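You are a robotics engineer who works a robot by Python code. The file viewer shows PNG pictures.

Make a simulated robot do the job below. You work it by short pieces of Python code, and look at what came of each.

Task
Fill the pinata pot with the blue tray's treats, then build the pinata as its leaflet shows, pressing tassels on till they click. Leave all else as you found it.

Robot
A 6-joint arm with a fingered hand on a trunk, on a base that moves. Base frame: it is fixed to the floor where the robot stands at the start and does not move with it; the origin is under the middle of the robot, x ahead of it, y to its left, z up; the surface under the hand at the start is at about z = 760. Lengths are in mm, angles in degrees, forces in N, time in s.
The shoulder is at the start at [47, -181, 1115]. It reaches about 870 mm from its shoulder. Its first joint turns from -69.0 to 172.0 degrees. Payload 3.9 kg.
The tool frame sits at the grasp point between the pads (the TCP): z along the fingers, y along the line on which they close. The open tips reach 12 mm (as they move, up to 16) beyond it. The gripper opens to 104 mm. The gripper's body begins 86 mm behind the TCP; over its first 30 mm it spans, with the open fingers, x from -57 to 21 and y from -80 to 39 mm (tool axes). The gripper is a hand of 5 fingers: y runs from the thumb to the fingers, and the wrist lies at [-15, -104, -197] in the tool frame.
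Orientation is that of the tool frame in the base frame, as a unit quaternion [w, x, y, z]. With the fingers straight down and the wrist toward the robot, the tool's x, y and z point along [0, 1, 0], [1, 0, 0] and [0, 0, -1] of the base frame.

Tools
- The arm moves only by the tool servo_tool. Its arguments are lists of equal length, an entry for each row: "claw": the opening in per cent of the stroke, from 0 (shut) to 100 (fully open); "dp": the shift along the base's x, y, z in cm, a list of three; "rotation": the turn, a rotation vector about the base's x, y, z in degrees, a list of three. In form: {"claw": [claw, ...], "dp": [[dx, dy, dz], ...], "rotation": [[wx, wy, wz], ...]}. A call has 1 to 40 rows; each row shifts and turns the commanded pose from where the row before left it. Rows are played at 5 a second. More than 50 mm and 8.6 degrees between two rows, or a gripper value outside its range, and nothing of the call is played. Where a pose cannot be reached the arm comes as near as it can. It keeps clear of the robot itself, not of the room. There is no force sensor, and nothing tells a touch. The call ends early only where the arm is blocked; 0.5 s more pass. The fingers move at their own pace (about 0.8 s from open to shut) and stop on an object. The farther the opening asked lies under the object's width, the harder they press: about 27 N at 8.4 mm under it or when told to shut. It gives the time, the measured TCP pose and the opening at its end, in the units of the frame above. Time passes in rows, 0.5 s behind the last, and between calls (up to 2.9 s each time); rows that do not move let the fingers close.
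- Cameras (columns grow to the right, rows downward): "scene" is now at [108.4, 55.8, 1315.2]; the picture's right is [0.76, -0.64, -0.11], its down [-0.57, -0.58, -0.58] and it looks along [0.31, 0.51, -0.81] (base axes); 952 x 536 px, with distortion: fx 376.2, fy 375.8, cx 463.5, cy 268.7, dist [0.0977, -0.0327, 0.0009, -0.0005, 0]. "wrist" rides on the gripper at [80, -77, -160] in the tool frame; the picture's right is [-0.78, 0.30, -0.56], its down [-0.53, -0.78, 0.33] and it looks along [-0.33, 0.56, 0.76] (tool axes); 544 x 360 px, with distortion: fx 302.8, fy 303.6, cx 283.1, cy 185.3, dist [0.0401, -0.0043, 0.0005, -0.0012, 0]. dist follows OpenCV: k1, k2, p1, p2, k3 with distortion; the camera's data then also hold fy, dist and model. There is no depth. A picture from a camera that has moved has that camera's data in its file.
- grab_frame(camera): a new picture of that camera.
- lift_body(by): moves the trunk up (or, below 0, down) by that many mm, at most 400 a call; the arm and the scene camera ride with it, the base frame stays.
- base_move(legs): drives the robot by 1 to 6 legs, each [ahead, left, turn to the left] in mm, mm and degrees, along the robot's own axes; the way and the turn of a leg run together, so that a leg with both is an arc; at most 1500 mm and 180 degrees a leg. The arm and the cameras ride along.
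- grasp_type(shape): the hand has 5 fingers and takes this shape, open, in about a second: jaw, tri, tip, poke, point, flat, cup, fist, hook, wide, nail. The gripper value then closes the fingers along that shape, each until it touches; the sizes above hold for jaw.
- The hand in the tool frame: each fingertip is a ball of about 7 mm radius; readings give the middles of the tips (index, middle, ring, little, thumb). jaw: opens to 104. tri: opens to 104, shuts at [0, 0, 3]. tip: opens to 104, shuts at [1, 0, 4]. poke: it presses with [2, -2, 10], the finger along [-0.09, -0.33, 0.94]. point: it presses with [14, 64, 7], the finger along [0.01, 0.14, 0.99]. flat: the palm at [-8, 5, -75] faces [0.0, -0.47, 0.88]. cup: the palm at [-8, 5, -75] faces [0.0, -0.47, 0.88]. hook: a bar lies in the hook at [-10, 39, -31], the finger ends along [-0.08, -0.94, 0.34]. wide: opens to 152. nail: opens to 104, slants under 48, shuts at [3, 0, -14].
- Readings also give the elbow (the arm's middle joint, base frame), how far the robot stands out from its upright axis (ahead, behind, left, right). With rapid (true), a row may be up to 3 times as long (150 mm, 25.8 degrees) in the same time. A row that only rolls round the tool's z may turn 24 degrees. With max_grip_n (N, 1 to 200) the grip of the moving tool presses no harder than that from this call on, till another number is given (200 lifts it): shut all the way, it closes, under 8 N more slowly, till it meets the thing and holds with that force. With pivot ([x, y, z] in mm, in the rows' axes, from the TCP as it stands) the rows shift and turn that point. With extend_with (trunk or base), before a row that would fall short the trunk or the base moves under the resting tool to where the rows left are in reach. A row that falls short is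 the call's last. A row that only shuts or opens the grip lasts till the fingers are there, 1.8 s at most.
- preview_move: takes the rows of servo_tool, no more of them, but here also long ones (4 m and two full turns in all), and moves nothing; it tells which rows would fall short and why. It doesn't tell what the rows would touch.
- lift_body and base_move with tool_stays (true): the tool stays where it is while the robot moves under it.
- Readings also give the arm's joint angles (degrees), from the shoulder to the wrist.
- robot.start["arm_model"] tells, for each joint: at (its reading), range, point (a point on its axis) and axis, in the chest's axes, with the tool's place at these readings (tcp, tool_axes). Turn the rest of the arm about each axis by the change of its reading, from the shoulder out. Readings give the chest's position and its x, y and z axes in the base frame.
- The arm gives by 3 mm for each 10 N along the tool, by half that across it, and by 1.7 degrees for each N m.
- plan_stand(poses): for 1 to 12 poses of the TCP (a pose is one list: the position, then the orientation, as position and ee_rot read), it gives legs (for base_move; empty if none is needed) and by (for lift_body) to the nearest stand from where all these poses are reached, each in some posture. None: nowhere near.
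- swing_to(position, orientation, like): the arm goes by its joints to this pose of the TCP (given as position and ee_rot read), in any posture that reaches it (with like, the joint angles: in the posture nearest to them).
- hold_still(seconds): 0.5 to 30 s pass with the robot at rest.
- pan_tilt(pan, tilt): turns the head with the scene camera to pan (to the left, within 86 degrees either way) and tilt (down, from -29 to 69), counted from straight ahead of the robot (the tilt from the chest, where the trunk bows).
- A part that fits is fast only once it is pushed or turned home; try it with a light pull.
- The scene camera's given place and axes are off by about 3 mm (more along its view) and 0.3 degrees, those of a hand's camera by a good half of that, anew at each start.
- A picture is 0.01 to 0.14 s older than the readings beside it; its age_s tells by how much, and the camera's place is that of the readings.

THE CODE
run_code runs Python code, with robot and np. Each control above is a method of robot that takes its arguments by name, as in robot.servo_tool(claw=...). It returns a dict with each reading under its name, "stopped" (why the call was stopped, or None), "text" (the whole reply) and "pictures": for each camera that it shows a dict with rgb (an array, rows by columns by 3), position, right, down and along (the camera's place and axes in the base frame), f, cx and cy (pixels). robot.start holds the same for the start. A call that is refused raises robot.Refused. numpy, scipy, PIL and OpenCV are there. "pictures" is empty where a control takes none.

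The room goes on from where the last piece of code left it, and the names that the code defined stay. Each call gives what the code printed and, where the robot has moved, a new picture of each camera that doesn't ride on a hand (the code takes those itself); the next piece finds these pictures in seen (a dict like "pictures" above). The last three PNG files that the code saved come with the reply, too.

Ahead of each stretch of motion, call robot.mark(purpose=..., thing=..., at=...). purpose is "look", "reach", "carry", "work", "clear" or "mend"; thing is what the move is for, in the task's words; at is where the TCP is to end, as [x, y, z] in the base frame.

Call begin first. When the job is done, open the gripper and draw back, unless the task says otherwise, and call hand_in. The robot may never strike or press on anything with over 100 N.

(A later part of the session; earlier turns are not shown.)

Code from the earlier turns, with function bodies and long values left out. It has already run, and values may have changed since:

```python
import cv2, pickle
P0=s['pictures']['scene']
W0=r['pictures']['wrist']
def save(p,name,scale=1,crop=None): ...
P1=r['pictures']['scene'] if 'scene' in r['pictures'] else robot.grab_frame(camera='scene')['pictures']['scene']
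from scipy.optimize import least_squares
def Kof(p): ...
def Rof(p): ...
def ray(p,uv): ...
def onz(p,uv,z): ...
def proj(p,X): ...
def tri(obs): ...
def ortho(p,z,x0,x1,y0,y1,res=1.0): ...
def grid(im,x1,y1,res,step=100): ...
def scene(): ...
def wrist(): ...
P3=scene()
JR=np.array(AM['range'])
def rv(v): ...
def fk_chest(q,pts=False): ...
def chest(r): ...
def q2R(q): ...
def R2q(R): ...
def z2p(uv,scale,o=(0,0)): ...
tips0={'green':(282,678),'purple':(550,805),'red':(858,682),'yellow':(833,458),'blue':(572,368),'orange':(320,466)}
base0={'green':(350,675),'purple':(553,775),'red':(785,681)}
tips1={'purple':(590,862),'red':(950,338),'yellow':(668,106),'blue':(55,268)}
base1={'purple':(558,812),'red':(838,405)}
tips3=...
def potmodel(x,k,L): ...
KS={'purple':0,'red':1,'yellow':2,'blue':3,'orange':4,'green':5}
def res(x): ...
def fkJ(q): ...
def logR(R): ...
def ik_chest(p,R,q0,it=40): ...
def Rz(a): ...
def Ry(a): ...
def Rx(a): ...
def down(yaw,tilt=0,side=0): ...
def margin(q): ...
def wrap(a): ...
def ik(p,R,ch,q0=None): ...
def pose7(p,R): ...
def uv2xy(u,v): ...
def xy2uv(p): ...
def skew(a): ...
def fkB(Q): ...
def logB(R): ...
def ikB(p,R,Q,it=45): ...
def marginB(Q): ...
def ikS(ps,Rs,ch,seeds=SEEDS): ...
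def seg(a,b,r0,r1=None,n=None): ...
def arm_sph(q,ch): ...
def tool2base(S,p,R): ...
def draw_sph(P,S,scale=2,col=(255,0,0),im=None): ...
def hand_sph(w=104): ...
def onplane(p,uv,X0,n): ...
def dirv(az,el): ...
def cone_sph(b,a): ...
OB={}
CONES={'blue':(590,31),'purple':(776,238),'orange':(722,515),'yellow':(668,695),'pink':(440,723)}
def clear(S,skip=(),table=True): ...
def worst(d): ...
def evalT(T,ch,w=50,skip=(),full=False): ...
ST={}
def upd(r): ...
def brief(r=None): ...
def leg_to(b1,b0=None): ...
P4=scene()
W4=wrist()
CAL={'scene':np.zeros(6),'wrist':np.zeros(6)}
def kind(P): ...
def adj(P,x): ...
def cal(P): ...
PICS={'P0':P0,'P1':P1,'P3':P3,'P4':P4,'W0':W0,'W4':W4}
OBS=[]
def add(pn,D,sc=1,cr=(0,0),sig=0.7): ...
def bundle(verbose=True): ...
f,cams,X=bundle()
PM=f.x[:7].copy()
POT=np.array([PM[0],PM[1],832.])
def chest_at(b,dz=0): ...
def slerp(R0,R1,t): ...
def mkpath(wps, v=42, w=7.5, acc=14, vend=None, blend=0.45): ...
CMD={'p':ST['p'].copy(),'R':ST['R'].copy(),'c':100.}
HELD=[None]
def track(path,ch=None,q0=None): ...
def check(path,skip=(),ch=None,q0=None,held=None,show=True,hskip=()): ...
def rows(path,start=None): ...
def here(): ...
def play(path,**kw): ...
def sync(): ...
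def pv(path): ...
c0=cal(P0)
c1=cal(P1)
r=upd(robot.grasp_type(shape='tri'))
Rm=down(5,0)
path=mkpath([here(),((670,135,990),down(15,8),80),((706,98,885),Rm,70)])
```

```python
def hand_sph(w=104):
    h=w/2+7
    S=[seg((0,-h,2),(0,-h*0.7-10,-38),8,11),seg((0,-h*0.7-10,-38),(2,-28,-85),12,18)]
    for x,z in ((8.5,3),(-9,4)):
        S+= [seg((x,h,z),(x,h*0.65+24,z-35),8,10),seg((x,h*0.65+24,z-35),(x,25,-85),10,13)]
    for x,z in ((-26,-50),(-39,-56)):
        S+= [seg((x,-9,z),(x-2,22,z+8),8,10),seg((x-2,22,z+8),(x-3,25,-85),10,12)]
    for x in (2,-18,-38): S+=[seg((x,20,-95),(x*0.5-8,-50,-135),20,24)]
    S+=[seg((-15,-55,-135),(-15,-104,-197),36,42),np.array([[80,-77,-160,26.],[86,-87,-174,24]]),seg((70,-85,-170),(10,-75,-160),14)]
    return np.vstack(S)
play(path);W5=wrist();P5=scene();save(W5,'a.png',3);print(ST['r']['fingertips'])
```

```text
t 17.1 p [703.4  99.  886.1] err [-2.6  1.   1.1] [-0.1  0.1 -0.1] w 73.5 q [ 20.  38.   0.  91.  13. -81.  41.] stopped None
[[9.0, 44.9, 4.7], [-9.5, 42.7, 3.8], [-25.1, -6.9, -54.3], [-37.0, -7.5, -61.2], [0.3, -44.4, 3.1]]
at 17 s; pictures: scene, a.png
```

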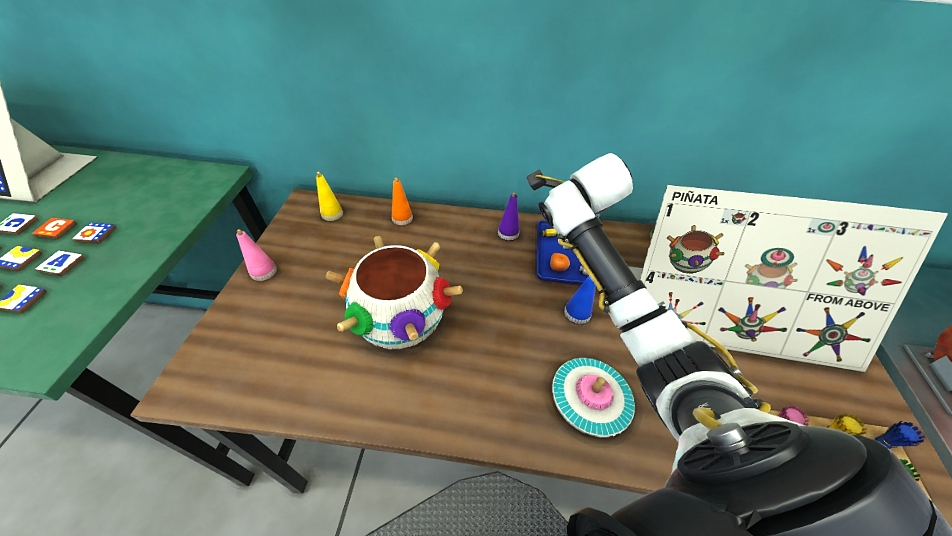

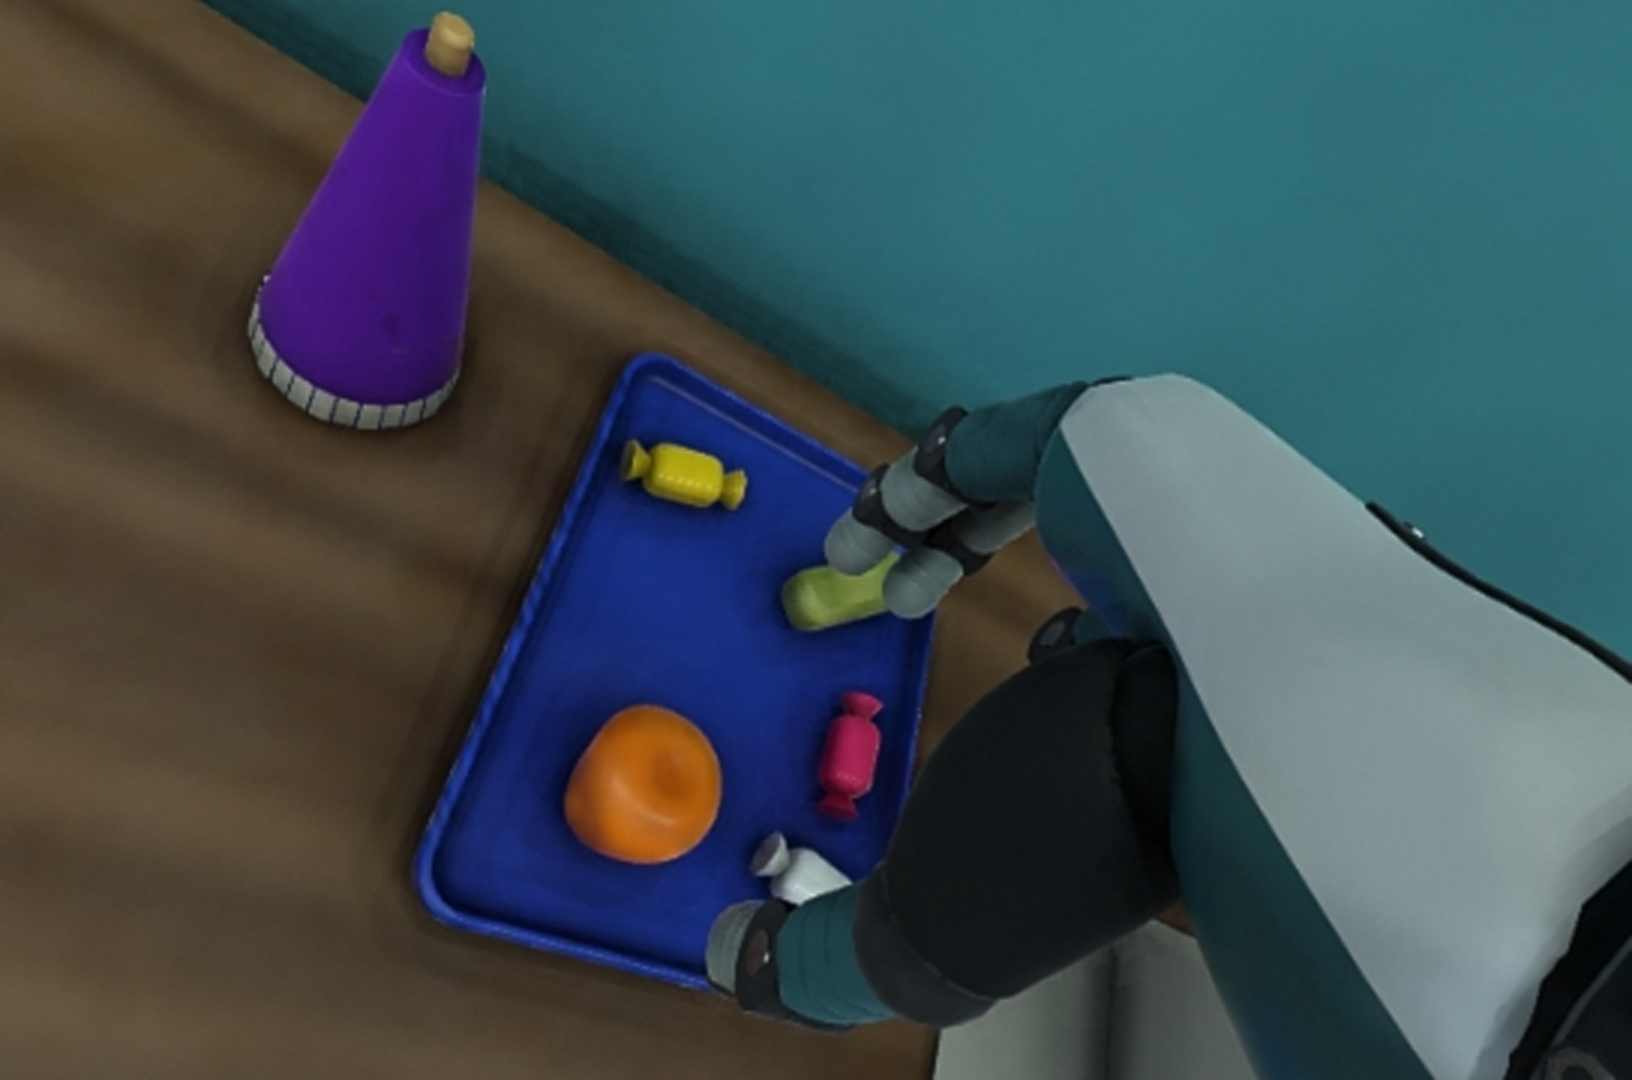

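```python
PICS['W5']=W5
add('W5',{'c_purple':(453,32),'yA':(631,460),'yB':(735,490),'pA':(839,806),'pB':(861,703),'wA':(767,854),'man':(643,784),'mtop':(672,773),'gA':(798,600),'yC':(683,475),'pC':(850,755)},3)
add('P0',{'yA':(566,560),'yB':(737,584),'pA':(948,905),'pB':(992,803),'wA':(820,924),'man':(623,812),'mtop':(652,772),'gA':(850,692),'yC':(650,571),'pC':(970,853)},6,(660,100))
f,cams,X=bundle()
save(ortho(cams['W5'],773,640,900,-20,200,0.25),'a.png')
ft=np.array(ST['r']['fingertips'])@ST['R'].T+ST['p'];save(draw_sph(cams['W5'],np.c_[ft,np.full(5,7)],3),'b.png')
```

```text
pot [439.  381.  828.  222.8  25.4 140.  109.1] 
scene [-2.57, -1.54, -6.9, -0.07, -0.02, -0.06] wrist [-0.72, 0.59, 2.94, 0.03, -0.03, 0.09] rms 0.4368350578340104
P0 [-0.08, 0.04, -0.18, -0.0, 0.02, -0.02]
P1 [0.08, 0.05, -0.04, 0.02, -0.02, -0.02]
P3 [-0.08, -0.17, -0.0, -0.03, 0.0, 0.01]
P4 [0.0, 0.01, 0.16, 0.01, -0.01, 0.03]
W0 [-0.02, -0.12, -0.01, -0.01, -0.0, -0.02]
W4 [0.03, 0.28, 0.24, 0.02, -0.0, 0.04]
W5 [-0.09, -0.06, -0.11, -0.01, -0.0, 0.0]
BL [576.3 -67.9 765.9]
BR [ 643.8 -471.7  775.4]
TL [ 725.2  -40.  1024.4]
TR [ 803.3 -454.4 1023.8]
board [ 480.1 -198.4  766.5]
c_blue [591.6  32.  889.8]
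c_orange [727.2 522.3 889.8]
c_pink [444.8 732.7 889.8]
c_purple [778.6 240.7 889.8]
c_yellow [673.6 703.1 889.8]
gA [795.3  79.6 773.5]
man [705.9  97.9 782.3]
mtop [707.5  97.  797.8]
pA [740.   30.1 771. ]
pB [777.1  38.7 773.6]
pC [757.4  34.6 773.2]
tBL [741.5 877.5 744.5]
tFL [108.2 714.9 761.4]
tpink [ 476.3 -311.6  817.8]
tpurple [ 457.8 -233.9  818.5]
tred [ 409.1 -285.5  819.1]
wA [712.1  47.8 772.1]
yA [801.1 156.4 771. ]
yB [818.2 120.  772.2]
yC [809.  138.7 772.2]
at 17 s; pictures: a.png, b.png
```

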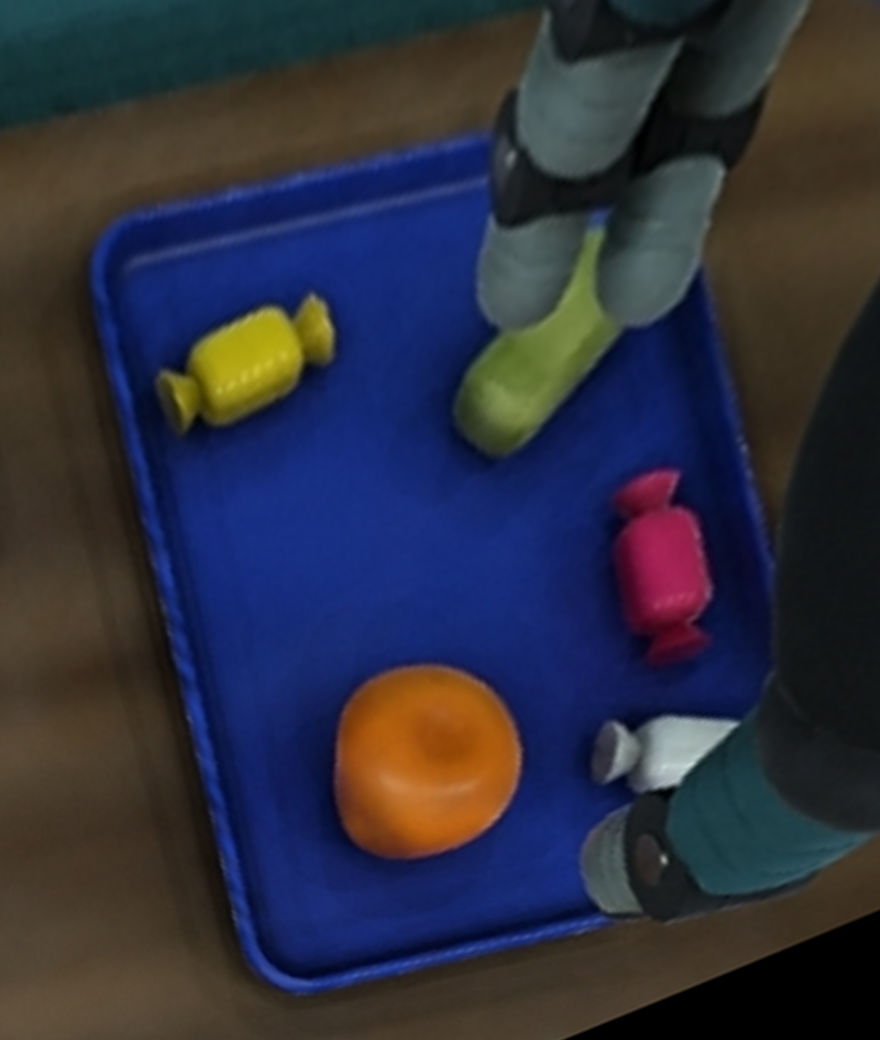

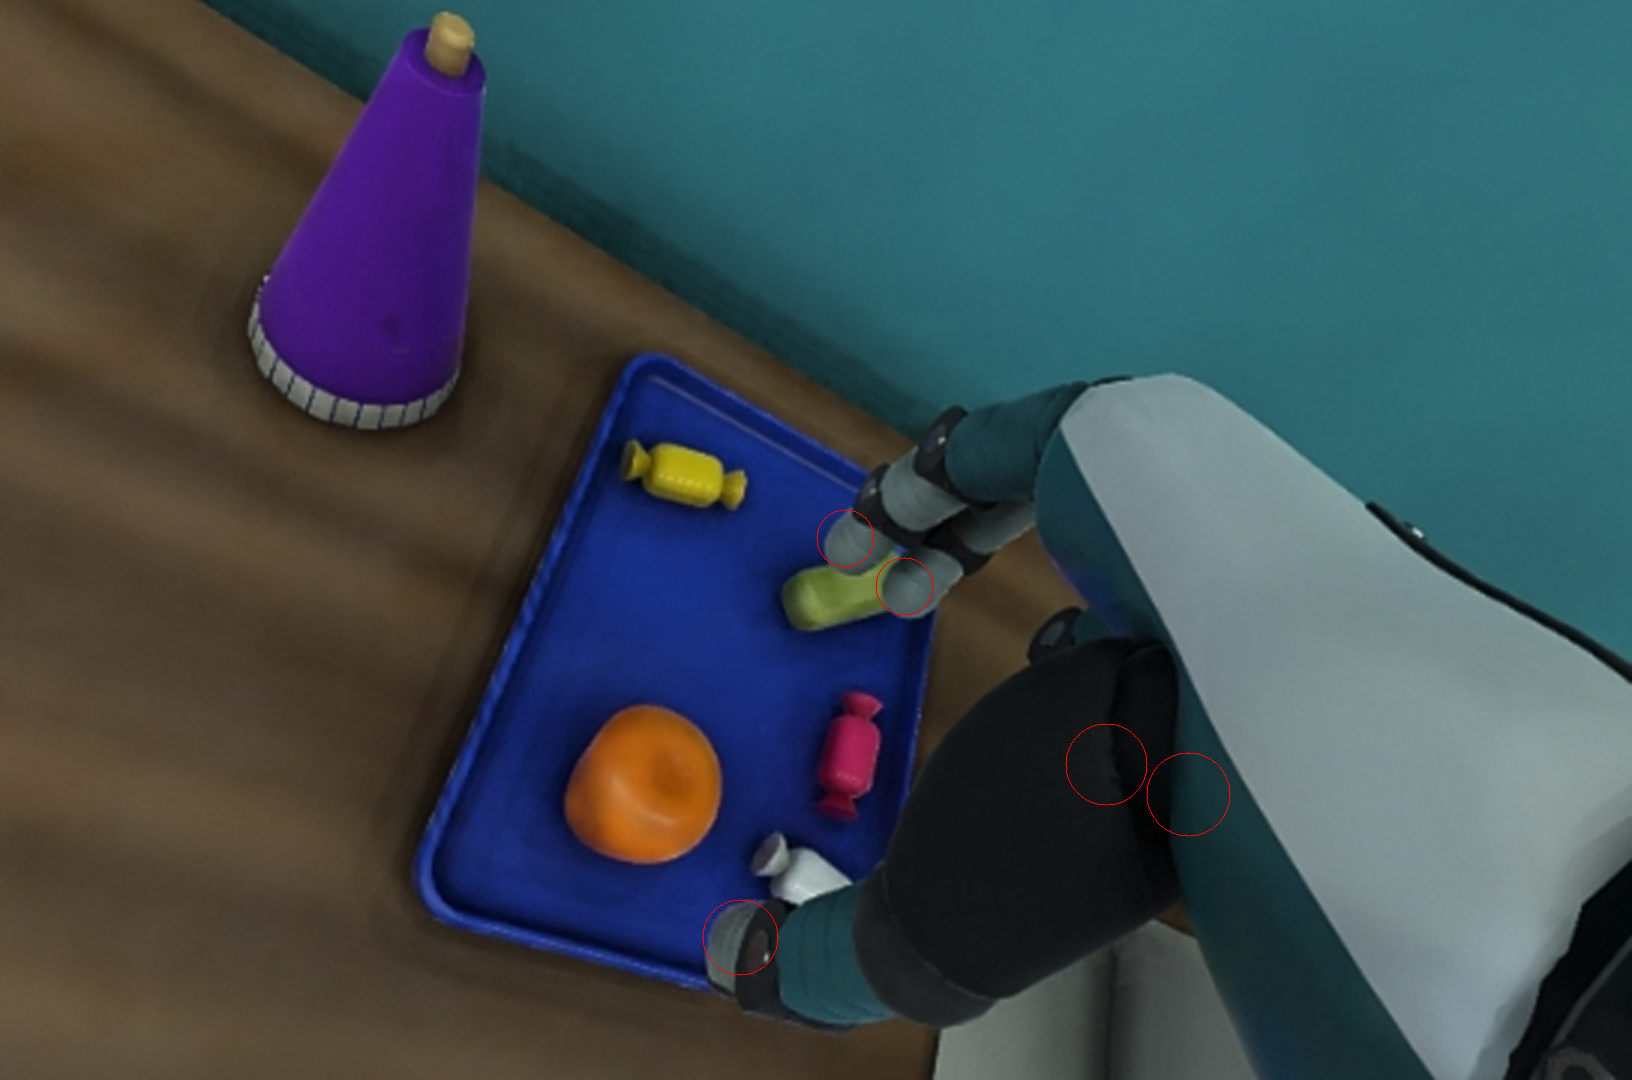

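```python
CAL['scene']=f.x[7:13].copy();CAL['wrist']=f.x[13:19].copy();PM=f.x[:7].copy()
def mouth_pts(P,seed):
    im=P['rgb'].astype(float);m=((im[...,2]<70)&(im[...,1]<80)).astype('u1')
    n,lab=cv2.connectedComponents(m,connectivity=4);mm=(lab==lab[seed[1],seed[0]]).astype('u1')
    c=max(cv2.findContours(mm,cv2.RETR_EXTERNAL,cv2.CHAIN_APPROX_NONE)[0],key=len)[:,0].astype(float)
    return c[(c[:,0]>1)]
MP=[(cams['P0'],mouth_pts(P0,(520,180))),(cams['P4'],mouth_pts(P4,(392,272))),(cams['W4'],mouth_pts(W4,(50,100))),(cams['P1'],mouth_pts(P1,(40,350)))]
def res(x): return np.concatenate([np.linalg.norm(onz(P,c,x[2])[:,:2]-x[:2],axis=1)-x[3+i] for i,(P,c) in enumerate(MP)])
g=least_squares(res,[440,381,910,60,60,60,60],loss='soft_l1');print(g.x,np.std(g.fun))
MOUTH=g.x[:3].copy()
```

```text
[439.  381.  916.2  61.5  61.2  62.1  61.8] 0.550872160667516
at 17 s; pictures: none, as the robot has not moved
```

```python
OB['rim']=np.array([[MOUTH[0]+67*np.cos(a),MOUTH[1]+67*np.sin(a),912,5] for a in np.linspace(0,2*np.pi,60)])
Rrel=down(70,18)
for z in (900,890,880,870):
    print(z,[worst(clear(tool2base(hand_sph(w),np.array([MOUTH[0]+dx*.34,MOUTH[1]+dx*.94,z]),Rrel),('pot',))) for w in (60,35) for dx in (0,10)])
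g0=np.array([707,97.5,786])
p1=mkpath([here(),(g0+[0,0,45],Rm,57),(g0,Rm,57)],v=35,vend=7);Q,_,_=check(p1)
rel=np.array([MOUTH[0]+2,MOUTH[1]+6,895])
p2=mkpath([(g0,Rm,44),(g0+[0,0,110],Rm,44),((610,240,965),down(35,18),44),(rel+[0,0,85],down(70,25),44),(rel,Rrel,44)]);check(p2,('pot',),q0=Q[-1],held=np.array([[0,0,4,23.]]));
```

```text
900 [('rim', 8), ('rim', 7), ('rim', 16), ('rim', 17)]
890 [('rim', 4), ('rim', 6), ('rim', 12), ('rim', 15)]
880 [('rim', 1), ('rim', 6), ('rim', 8), ('rim', 14)]
870 [('rim', -1), ('rim', 5), ('rim', 3), ('rim', 10)]
rows 7 ikerr 0.0 at 6 margin 36.0 at 0 maxdq 4.0 qend [ 18.  31.   0.  76.   7. -64.  40.] 
  near [((14, 6), 'hand_table'), ((44, 6), 'hand_cone_blue')]
rows 17 ikerr 0.1 at 16 margin 14.0 at 14 maxdq 7.0 qend [ 16.  -9.   0. 112.  11. -75. -22.] 
  near [((7, 0), 'held_table'), ((16, 16), 'hand_rim'), ((22, 0), 'hand_table'), ((32, 14), 'held_rim')]
at 17 s; pictures: none, as the robot has not moved
```

```python
def grip(c=0,n=1,**kw): return play([(CMD['p'].copy(),CMD['R'].copy(),c)]*n,**kw)
play(p1+[(g0,Rm,20)],max_grip_n=10)
print(ST['r']['fingertips']);W=wrist();save(W,'a.png',2)
```

```text
t 20.2 p [704.3  96.7 787.5] err [-2.7 -0.8  1.5] [-0.1  0.1 -0.1] w 36.6 q [ 17.  31.   0.  78.   7. -66.  41.] stopped None
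[[8.6, 25.1, 3.7], [-9.4, 25.1, 4.9], [-25.2, -6.9, -62.2], [-36.2, -8.3, -67.6], [1.0, -27.2, 2.9]]
at 20 s; pictures: scene, a.png
```

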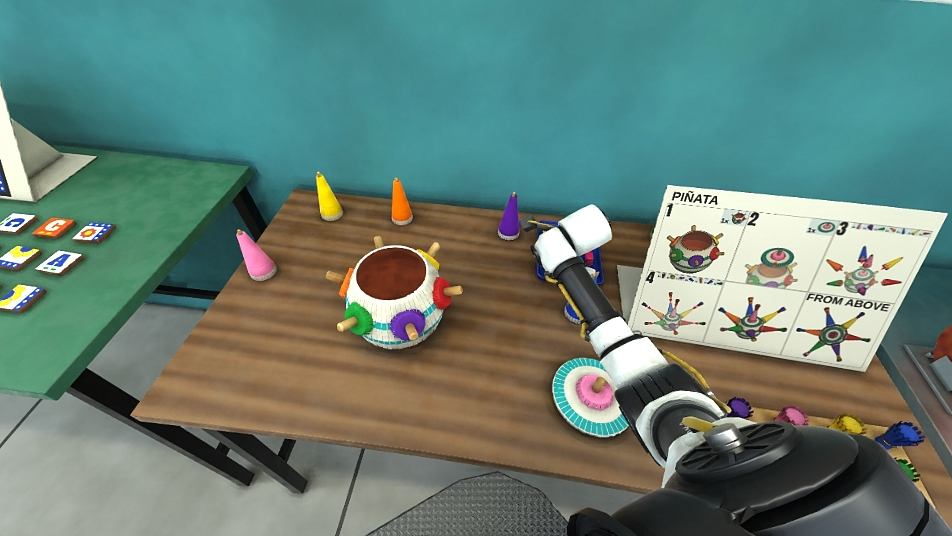

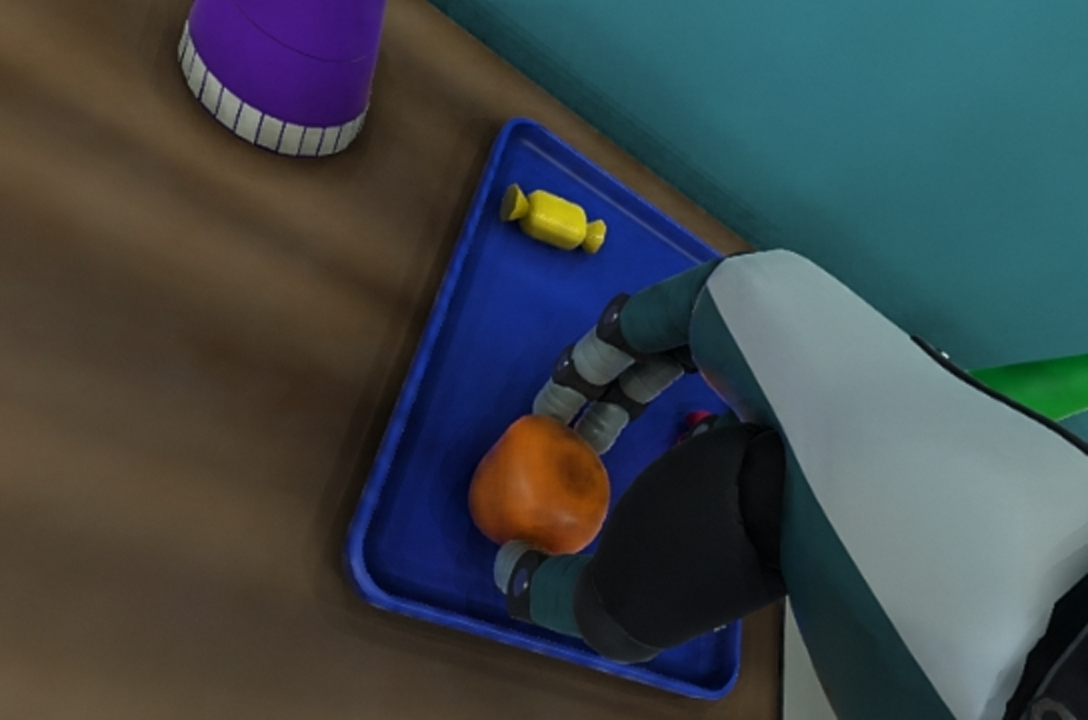

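```python
W6=W
CMD['p']+=np.array([-2.6,0,1.3])
rel=np.array([MOUTH[0]+2,MOUTH[1]+6,897])
robot.mark(purpose='carry',thing='orange fruit treat',at=rel.tolist())
h=here()
p2=mkpath([h,(h[0]+[0,0,110],Rm,20),((610,240,965),down(35,18),20),(rel+[0,0,85],down(70,25),20),(rel,Rrel,20)],vend=9)
play(p2);W7=wrist();save(W7,'a.png',2)
if ST['w']>30:
    robot.mark(purpose='clear',thing='orange fruit treat',at=rel.tolist());grip(50);save(wrist(),'b.png',2)
```

```text
t 24.2 p [441.4 388.3 897.5] err [0.4 1.3 0.5] [ 0.3 -0.1  0.1] w 36.2 q [ 16.  -9.   0. 113.  12. -75. -22.] stopped None
t 25.6 p [441.1 387.3 898.8] err [0.1 0.3 1.8] [-0.  -0.2  0. ] w 51.4 q [ 16.  -9.   0. 113.  11. -75. -22.] stopped None
at 26 s; pictures: scene, a.png, b.png
```

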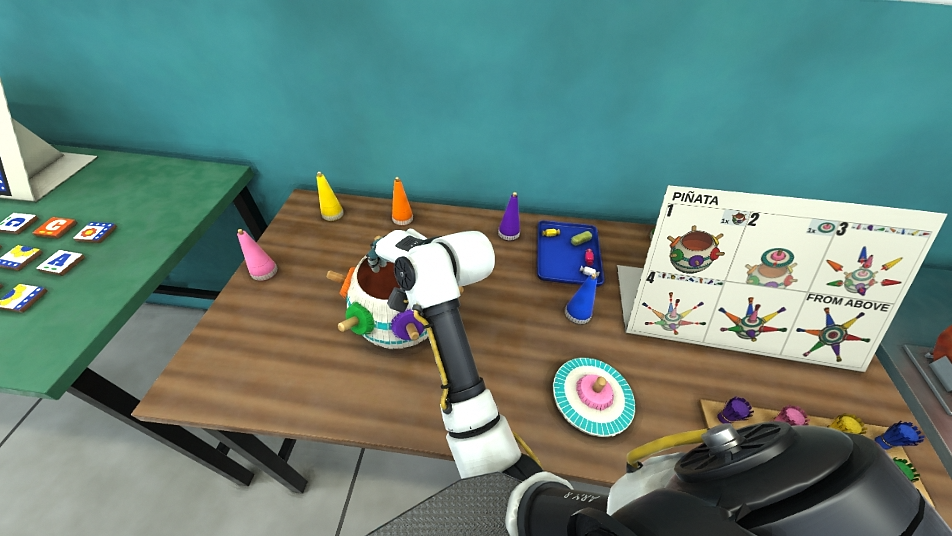

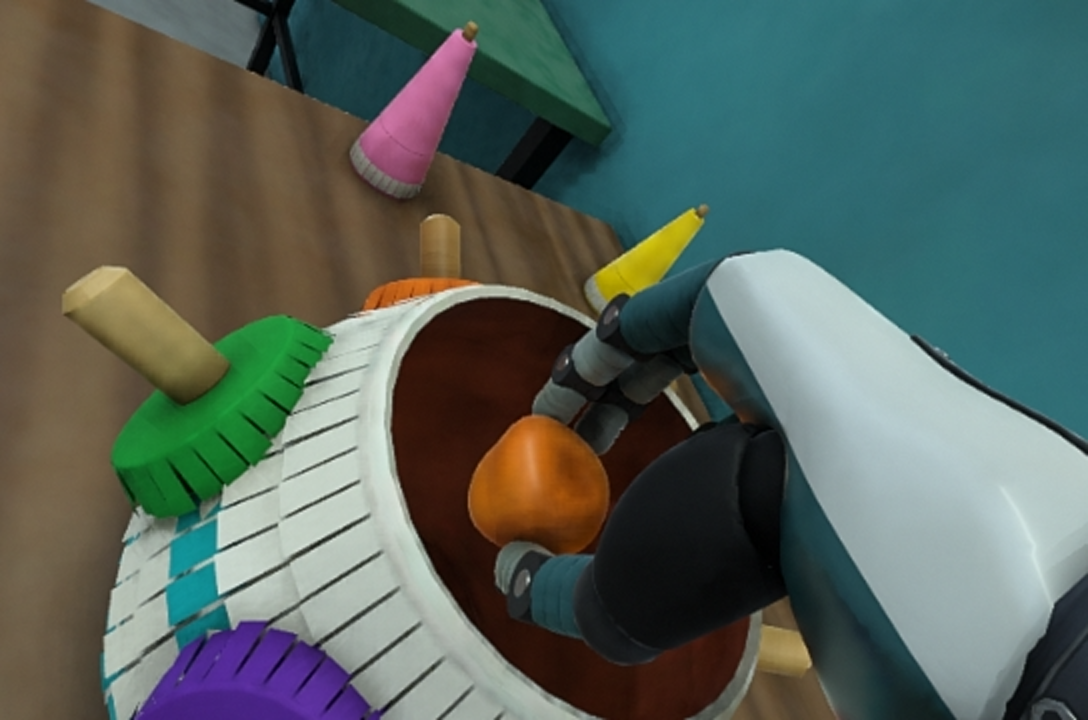

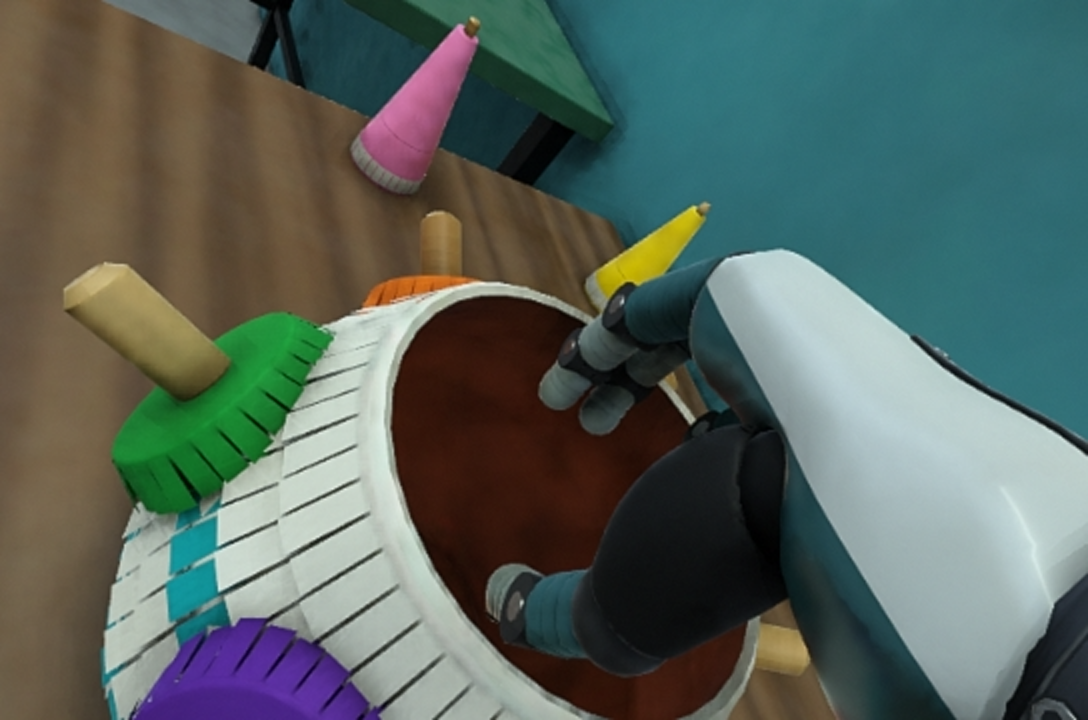

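```python
def toTreat(g,R,c,mid=((610,235,975),down(40,15)),up=95,skip=('pot',)):
    g=np.array(g,float);h=here()
    return mkpath([h,(h[0]+[0,0,80],down(70,25),h[2]),(mid[0],mid[1],c),(g+[0,0,up],R,c),(g,R,c)],vend=6)
gy=np.array([809.5,138.3,777]);Ryel=down(25,4)
p1=toTreat(gy,Ryel,36,up=130);Q,_,_=check(p1,('pot',))
def toPot(h,mid=((610,235,975),down(40,18)),up=130,z=888):
    rel=np.array([MOUTH[0]+2,MOUTH[1]+6,z])
    return mkpath([h,(h[0]+[0,0,up],h[1],h[2]),(mid[0],mid[1],h[2]),(rel+[0,0,90],down(70,25),h[2]),(rel,Rrel,h[2])],vend=9)
check(toPot((gy,Ryel,18)),('pot',),q0=Q[-1]);pv(p1)
```

```text
rows 20 ikerr 87.5 at 19 margin 0.0 at 19 maxdq 22.0 qend [ 65.  29.   0.   2.  26. -27. -17.] 
  near [((5, 19), 'hand_table'), ((14, 0), 'hand_rim'), ((27, 15), 'hand_wall')]
rows 19 ikerr 336.9 at 14 margin 0.0 at 1 maxdq 11.0 qend [ 98.   7.   0.   2.  50. -64. -66.] 
  near [((15, 0), 'hand_table'), ((21, 18), 'hand_rim'), ((33, 0), 'hand_wall')]
preview: every row is in reach
fingertips at the last pose, as now bent (base frame): [[837.0, 160.0, 776.0], [844.0, 144.0, 776.0], [810.0, 110.0, 834.0], [814.0, 100.0, 841.0], [780.0, 124.0, 772.0]]
at 26 s; pictures: scene
```

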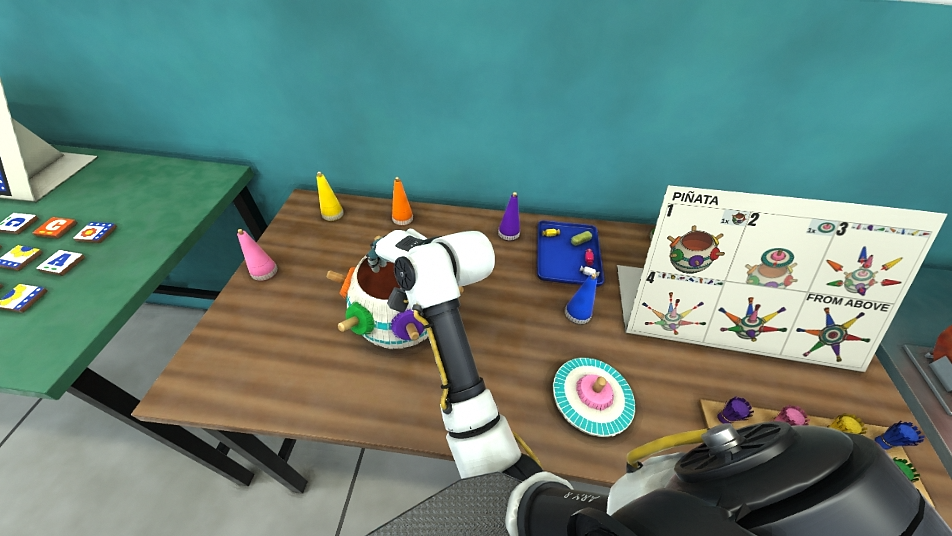

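```python
for q4 in (0,10,20,30,40,50,60):
    q=np.array([[30,20,0,q4,0,-60,0.]]);_,_,P,A=fkB(q);F=P[0,5]-62*A[0,5];print(q4,np.linalg.norm(F-P[0,1]).round(1),end='; ')
print(ST['ch'][0])
for t in (0,4,8,12,16):
    Q,m=ikS([gy,gy+[0,0,100]],[down(25,t)]*2,ST['ch']);print(t,Q.round(),m)
gg=np.array([816,62,778.])
for y,t,sd in [(50,0,0),(50,10,0),(50,0,-15),(50,10,-15),(45,5,-20),(50,0,-25),(40,10,-20)]:
    Q,m=ikS([gg],[down(y,t,sd)],ST['ch']);print(y,t,sd,Q.round(),m,down(y,t,sd)[:,2].round(2).tolist(),worst(clear(tool2base(hand_sph(40),gg,down(y,t,sd)),table=False)),worst(clear(arm_sph(Q[0],ST['ch']))))
```

```text
0 634.0; 10 636.8; 20 634.7; 30 627.9; 40 616.2; 50 599.9; 60 579.1; [ -27.3   60.  1231.5]
0 [[ 86.  27.   0.   2.  23. -16. -27.]
 [ 51.  32.   0.  44.  21. -60.  -0.]] [-11.2  42. ]
4 [[ 48.  29.   0.  30.  22. -40.  -4.]
 [ 45.  33.   0.  51.  22. -57.   3.]] [-3.1 49.1]
8 [[ 47.  29.   0.  30.  24. -34.  -5.]
 [ 40.  34.   0.  56.  23. -54.   5.]] [27.9 54.5]
12 [[ 41.  29.   0.  37.  24. -32.  -1.]
 [ 36.  35.   0.  61.  22. -50.   8.]] [35.1 57.6]
16 [[ 37.  29.   0.  41.  23. -28.   1.]
 [ 33.  35.   0.  64.  22. -45.  11.]] [39.4 58.1]
50 0 0 [[ 80.  37.   0.   2.  50. -43. -76.]] [-36.1] [0.0, 0.0, -1.0] ('leaflet', 6) ('leaflet', 60)
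50 10 0 [[ 54.  41.   0.  15.  68. -44. -66.]] [-16.6] [0.11, 0.13, -0.98] ('leaflet', -5) ('leaflet', -41)
50 0 -15 [[ 46.  36.   0.  31.  38. -44. -44.]] [-1.8] [0.2, -0.17, -0.97] ('leaflet', 8) ('leaflet', -2)
50 10 -15 [[ 36.  39.   0.  41.  51. -36. -45.]] [38.7] [0.31, -0.04, -0.95] ('leaflet', -15) ('leaflet', -27)
45 5 -20 [[ 36.  35.   0.  42.  29. -37. -29.]] [40.2] [0.3, -0.18, -0.94] ('leaflet', 17) ('leaflet', 9)
50 0 -25 [[ 39.  34.   0.  40.  25. -39. -35.]] [38.] [0.32, -0.27, -0.91] ('leaflet', 28) ('leaflet', 21)
40 10 -20 [[ 32.  34.   0.  47.  22. -32. -16.]] [44.6] [0.34, -0.16, -0.93] ('leaflet', 20) ('leaflet', 15)
at 26 s; pictures: none, as the robot has not moved
```

```python
JR[3,0]=14
Ryel=down(25,10);gy=np.array([809,138,778.3])
p1=toTreat(gy,Ryel,35,up=130);Q,E,_=check(p1,('pot',))
check(toPot((gy,Ryel,18)),('pot',),q0=Q[-1])
assert E.max()<1
robot.mark(purpose='reach',thing='yellow candy',at=gy.tolist())
play(p1);W8=wrist();save(W8,'a.png',3)
```

```text
rows 20 ikerr 0.1 at 19 margin 15.0 at 0 maxdq 11.0 qend [ 43.  29.   0.  35.  24. -34.  -2.] 
  near [((4, 19), 'hand_table'), ((14, 0), 'hand_rim'), ((32, 14), 'hand_wall')]
rows 19 ikerr 0.1 at 8 margin 15.0 at 15 maxdq 12.0 qend [ 15.  -8.   0. 112.  12. -73. -22.] 
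  near [((14, 0), 'hand_table'), ((21, 18), 'hand_rim'), ((38, 2), 'hand_wall')]
t 30.0 p [810.6 139.4 781.8] err [1.6 1.4 3.5] [-0.1  0.   0.2] w 36.2 q [ 42.  30.   0.  39.  23. -36.  -0.] stopped None
at 30 s; pictures: scene, a.png
```

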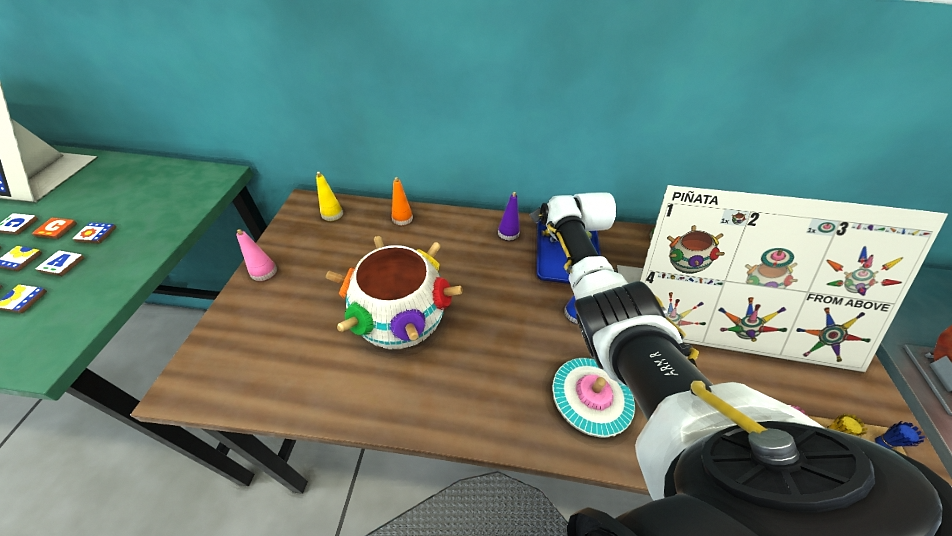

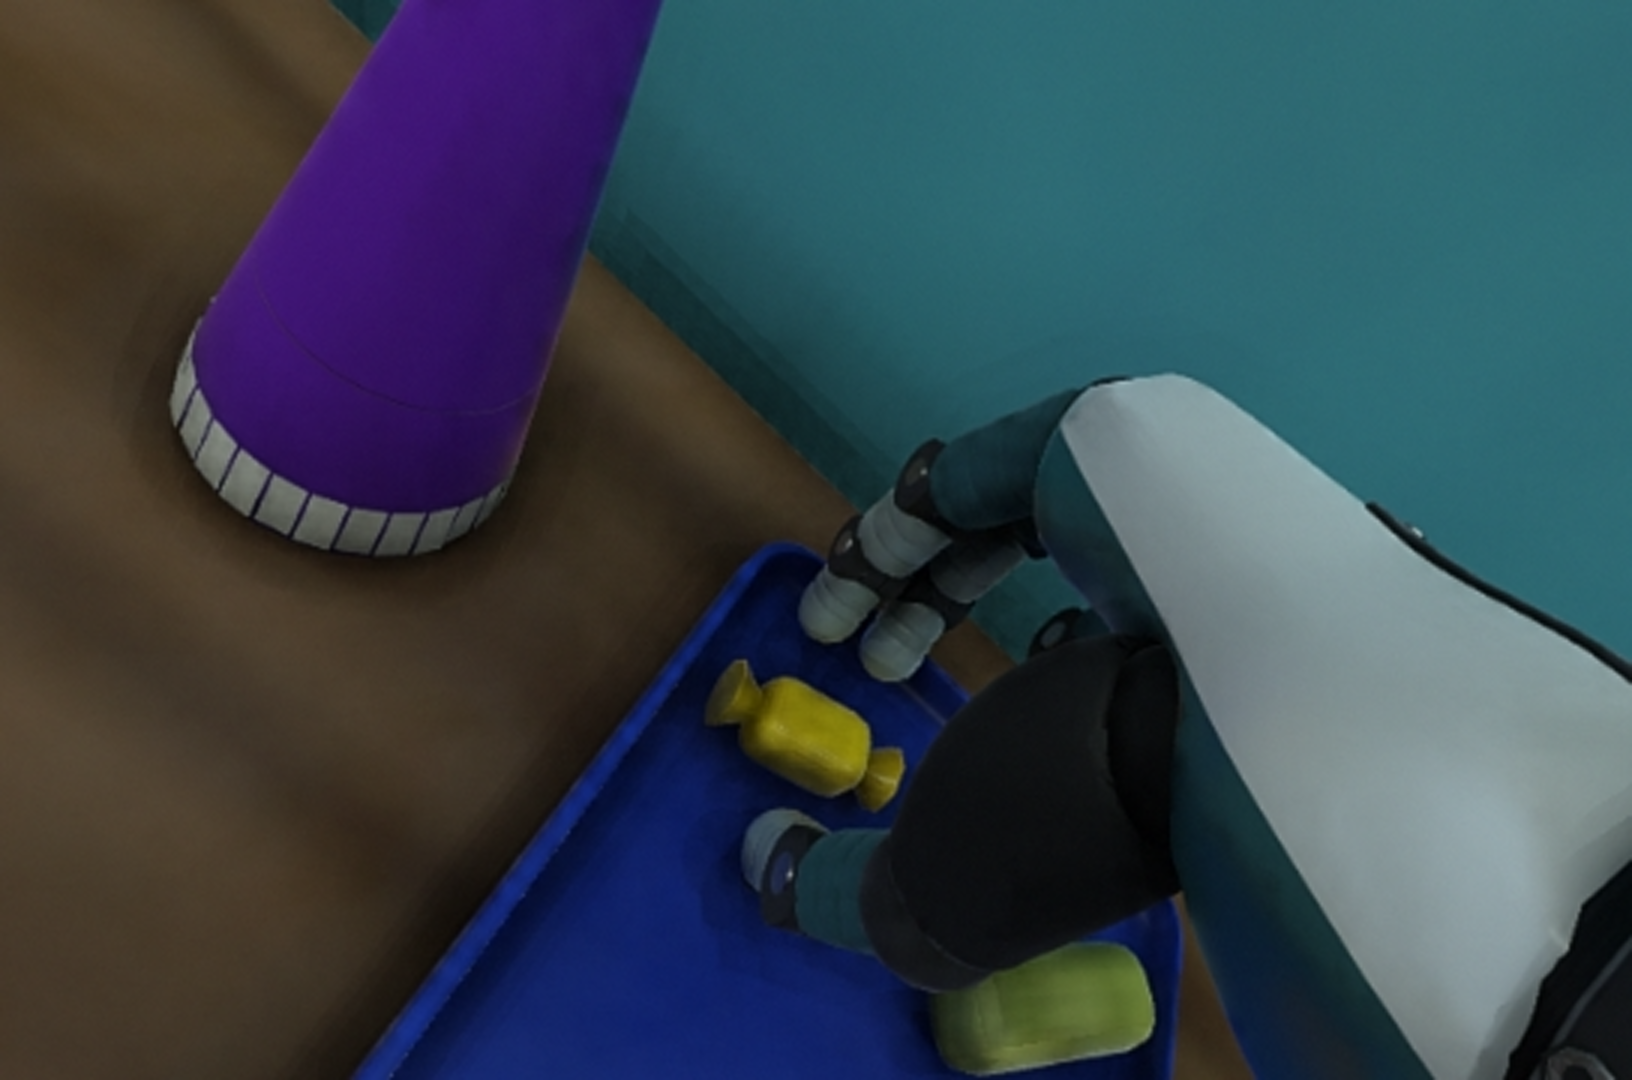

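```python
PICS['W8']=W8;PICS['W6']=W6;PICS['W7']=W7
add('W8',{'yA':(726,693),'yB':(885,780),'yC':(805,737)},3)
add('W6',{'yA':(510,203),'yB':(598,237),'yC':(554,220)},2)
add('W7',{'c_pink':(473,26),'c_yellow':(704,208),'Tgreen':(86,282),'Bgreen':(196,372),'Torange':(440,218)},2,sig=1)
f,cams,X=bundle(False);print(f.x[:19].round(2).tolist());print({n:X[n] for n in ('yA','yB','yC')})
print(np.array(ST['r']['fingertips'])@ST['R'].T+ST['p'], ST['r']['chest position'])
```

```text
[436.83, 379.29, 831.91, 222.92, 24.6, 138.78, 108.43, -2.04, -1.2, -7.4, -0.03, 0.02, -0.04, -0.47, 2.79, 2.15, -0.09, 0.06, 0.08]
{'yA': array([799.3, 156.6, 771.3]), 'yB': array([815.7, 119.8, 774.5]), 'yC': array([807.2, 138.7, 772.9])}
[[829.6 157.8 782.6]
 [837.3 141.7 782.6]
 [806.2 109.8 835.9]
 [808.2  98.4 841.3]
 [788.3 128.5 774.6]] [-26.9, 59.6, 1231.3]
at 30 s; pictures: none, as the robot has not moved
```

```python
g=CMD['p']+[-3,-1,-4]
play([(g,Ryel,30),(g,Ryel,0)],max_grip_n=10);save(wrist(),'a.png',2)
def deliver(name,c_open,wmin=10,**kw):
    assert ST['w']>wmin
    p=toPot(here(),**kw);Q,E,_=check(p,('pot',));assert E.max()<1
    robot.mark(purpose='carry',thing=name,at=p[-1][0].tolist());play(p);W=wrist();save(W,'b.png',2)
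    assert ST['w']>wmin
    robot.mark(purpose='clear',thing=name,at=p[-1][0].tolist());grip(c_open);save(wrist(),'c.png',2);return W
W9=deliver('yellow candy',36)
```

```text
t 31.2 p [808.7 136.8 777. ] err [ 2.7 -0.2  2.7] [-0.1  0.   0.2] w 25.7 q [ 40.  30.   0.  40.  22. -35.   0.] stopped None
rows 19 ikerr 0.1 at 8 margin 14.0 at 15 maxdq 12.0 qend [ 15.  -9.   0. 112.  12. -73. -22.] 
  near [((12, 0), 'hand_table'), ((22, 18), 'hand_rim')]
t 35.4 p [442.  387.8 889.7] err [1.  0.8 1.7] [ 0.3 -0.2  0. ] w 19.4 q [ 15.  -9.   0. 112.  12. -74. -22.] stopped None
t 36.8 p [442.  387.7 890. ] err [1.  0.7 2. ] [ 0.3 -0.2  0. ] w 38.0 q [ 15.  -9.   0. 112.  12. -74. -22.] stopped None
at 37 s; pictures: scene, a.png, b.png, c.png
```

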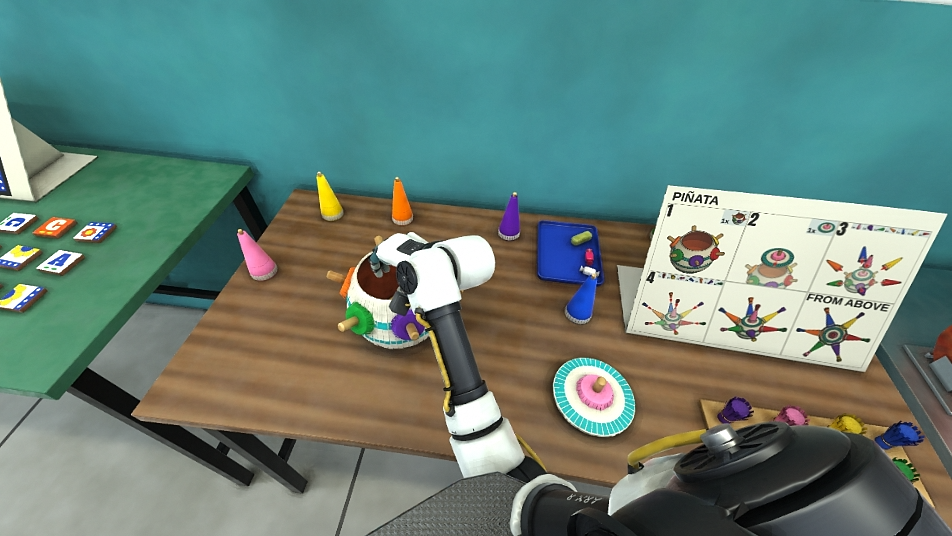

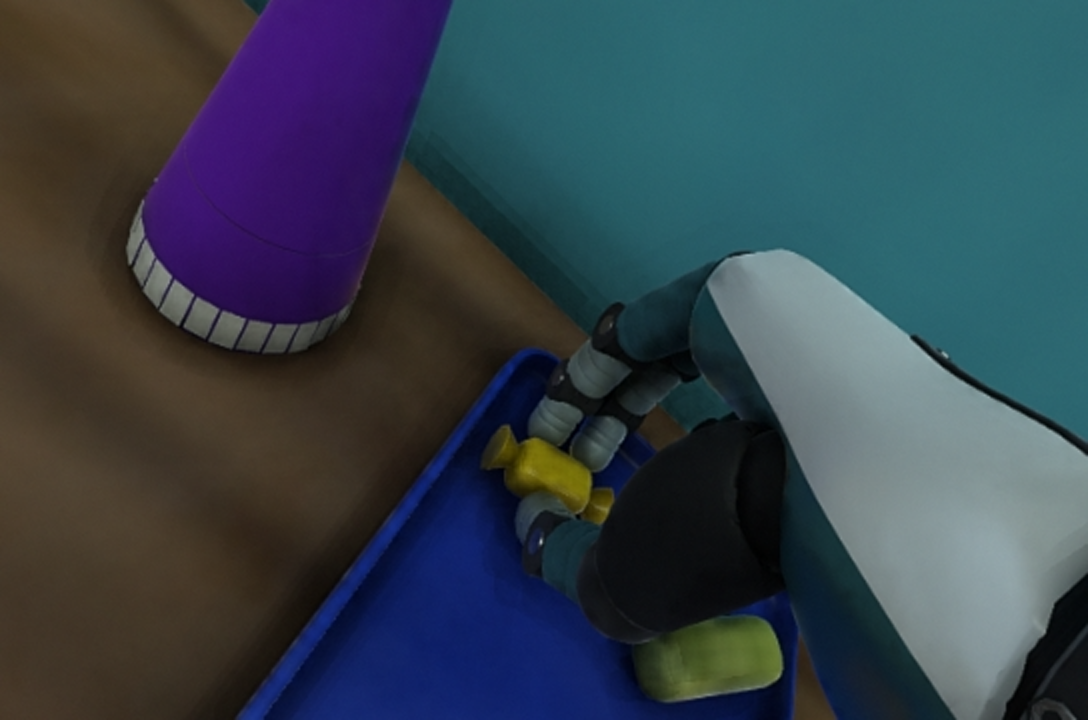

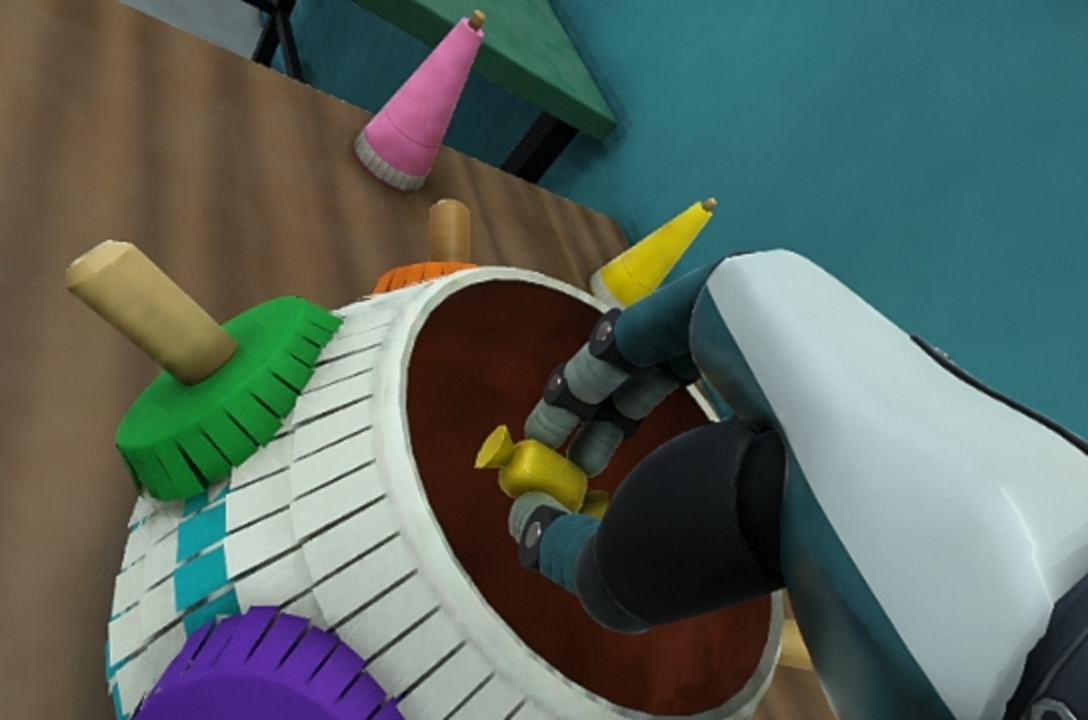

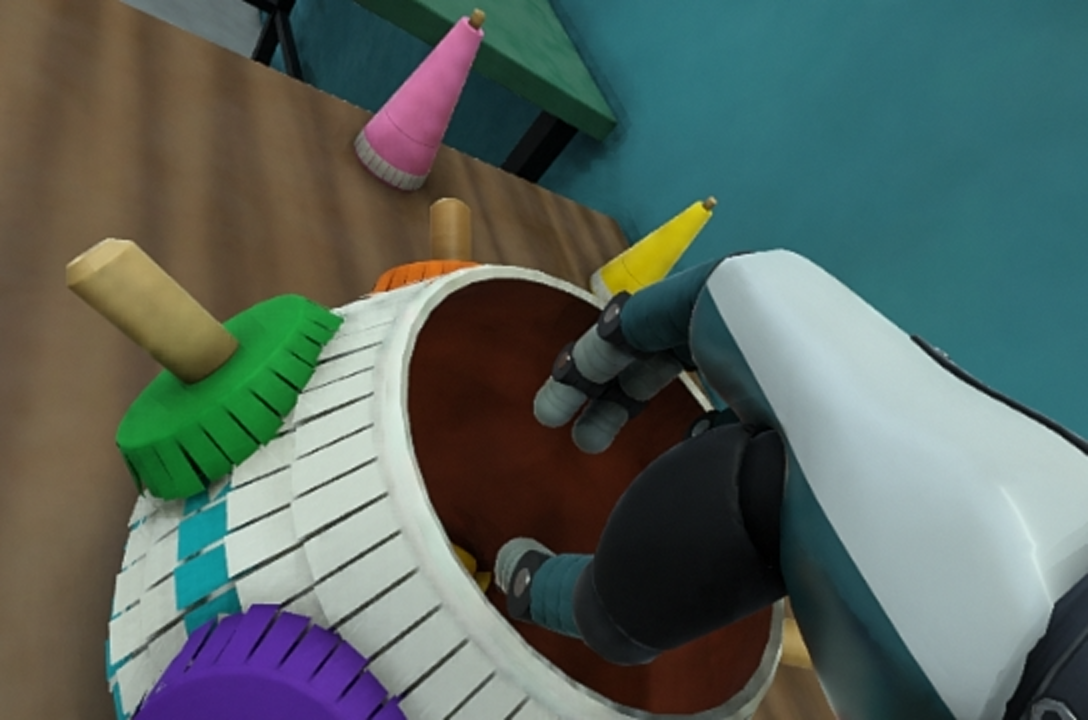

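```python
print(onz(cams['W8'],z2p((1043,1010),3),774),onz(cams['P0'],z2p((963,686),6,(660,100)),774),onz(cams['P1'],z2p((714,409),2),774))
CMD['p']+=np.array([1.8,0.3,2.5])
gg=np.array([815,62.5,779.]);Rg=down(50,0,-25)
h=here();p1=mkpath([h,(h[0]+[0,0,85],down(70,25),h[2]),((610,240,975),down(50,12,-10),38),(gg+[-25,25,120],Rg,38),(gg+[0,0,40],Rg,38),(gg,Rg,38)],vend=6)
Q,E,_=check(p1,('pot',));assert E.max()<1
robot.mark(purpose='reach',thing='green stick treat',at=gg.tolist())
play(p1);W10=wrist();save(W10,'a.png',3);print(np.array(ST['r']['fingertips'])@ST['R'].T+ST['p'])
```

```text
[811.7  61.4 774. ] [813.3  61.7 774. ] [812.7  62.2 774. ]
rows 21 ikerr 0.1 at 0 margin 15.0 at 0 maxdq 9.0 qend [ 38.  34.   0.  41.  25. -40. -34.] 
  near [((5, 20), 'hand_table'), ((18, 0), 'hand_rim'), ((22, 19), 'arm_leaflet'), ((28, 18), 'hand_leaflet')]
t 41.5 p [813.6  62.  779.2] err [-1.4 -0.5  0.2] [ 0.3 -0.3  0.2] w 39.6 q [ 36.  34.   0.  45.  24. -41. -32.] stopped None
[[825.8  86.2 772.6]
 [838.6  76.5 778.9]
 [807.9  56.6 839.5]
 [812.6  52.  850.3]
 [797.2  40.3 776.4]]
at 41 s; pictures: scene, a.png
```

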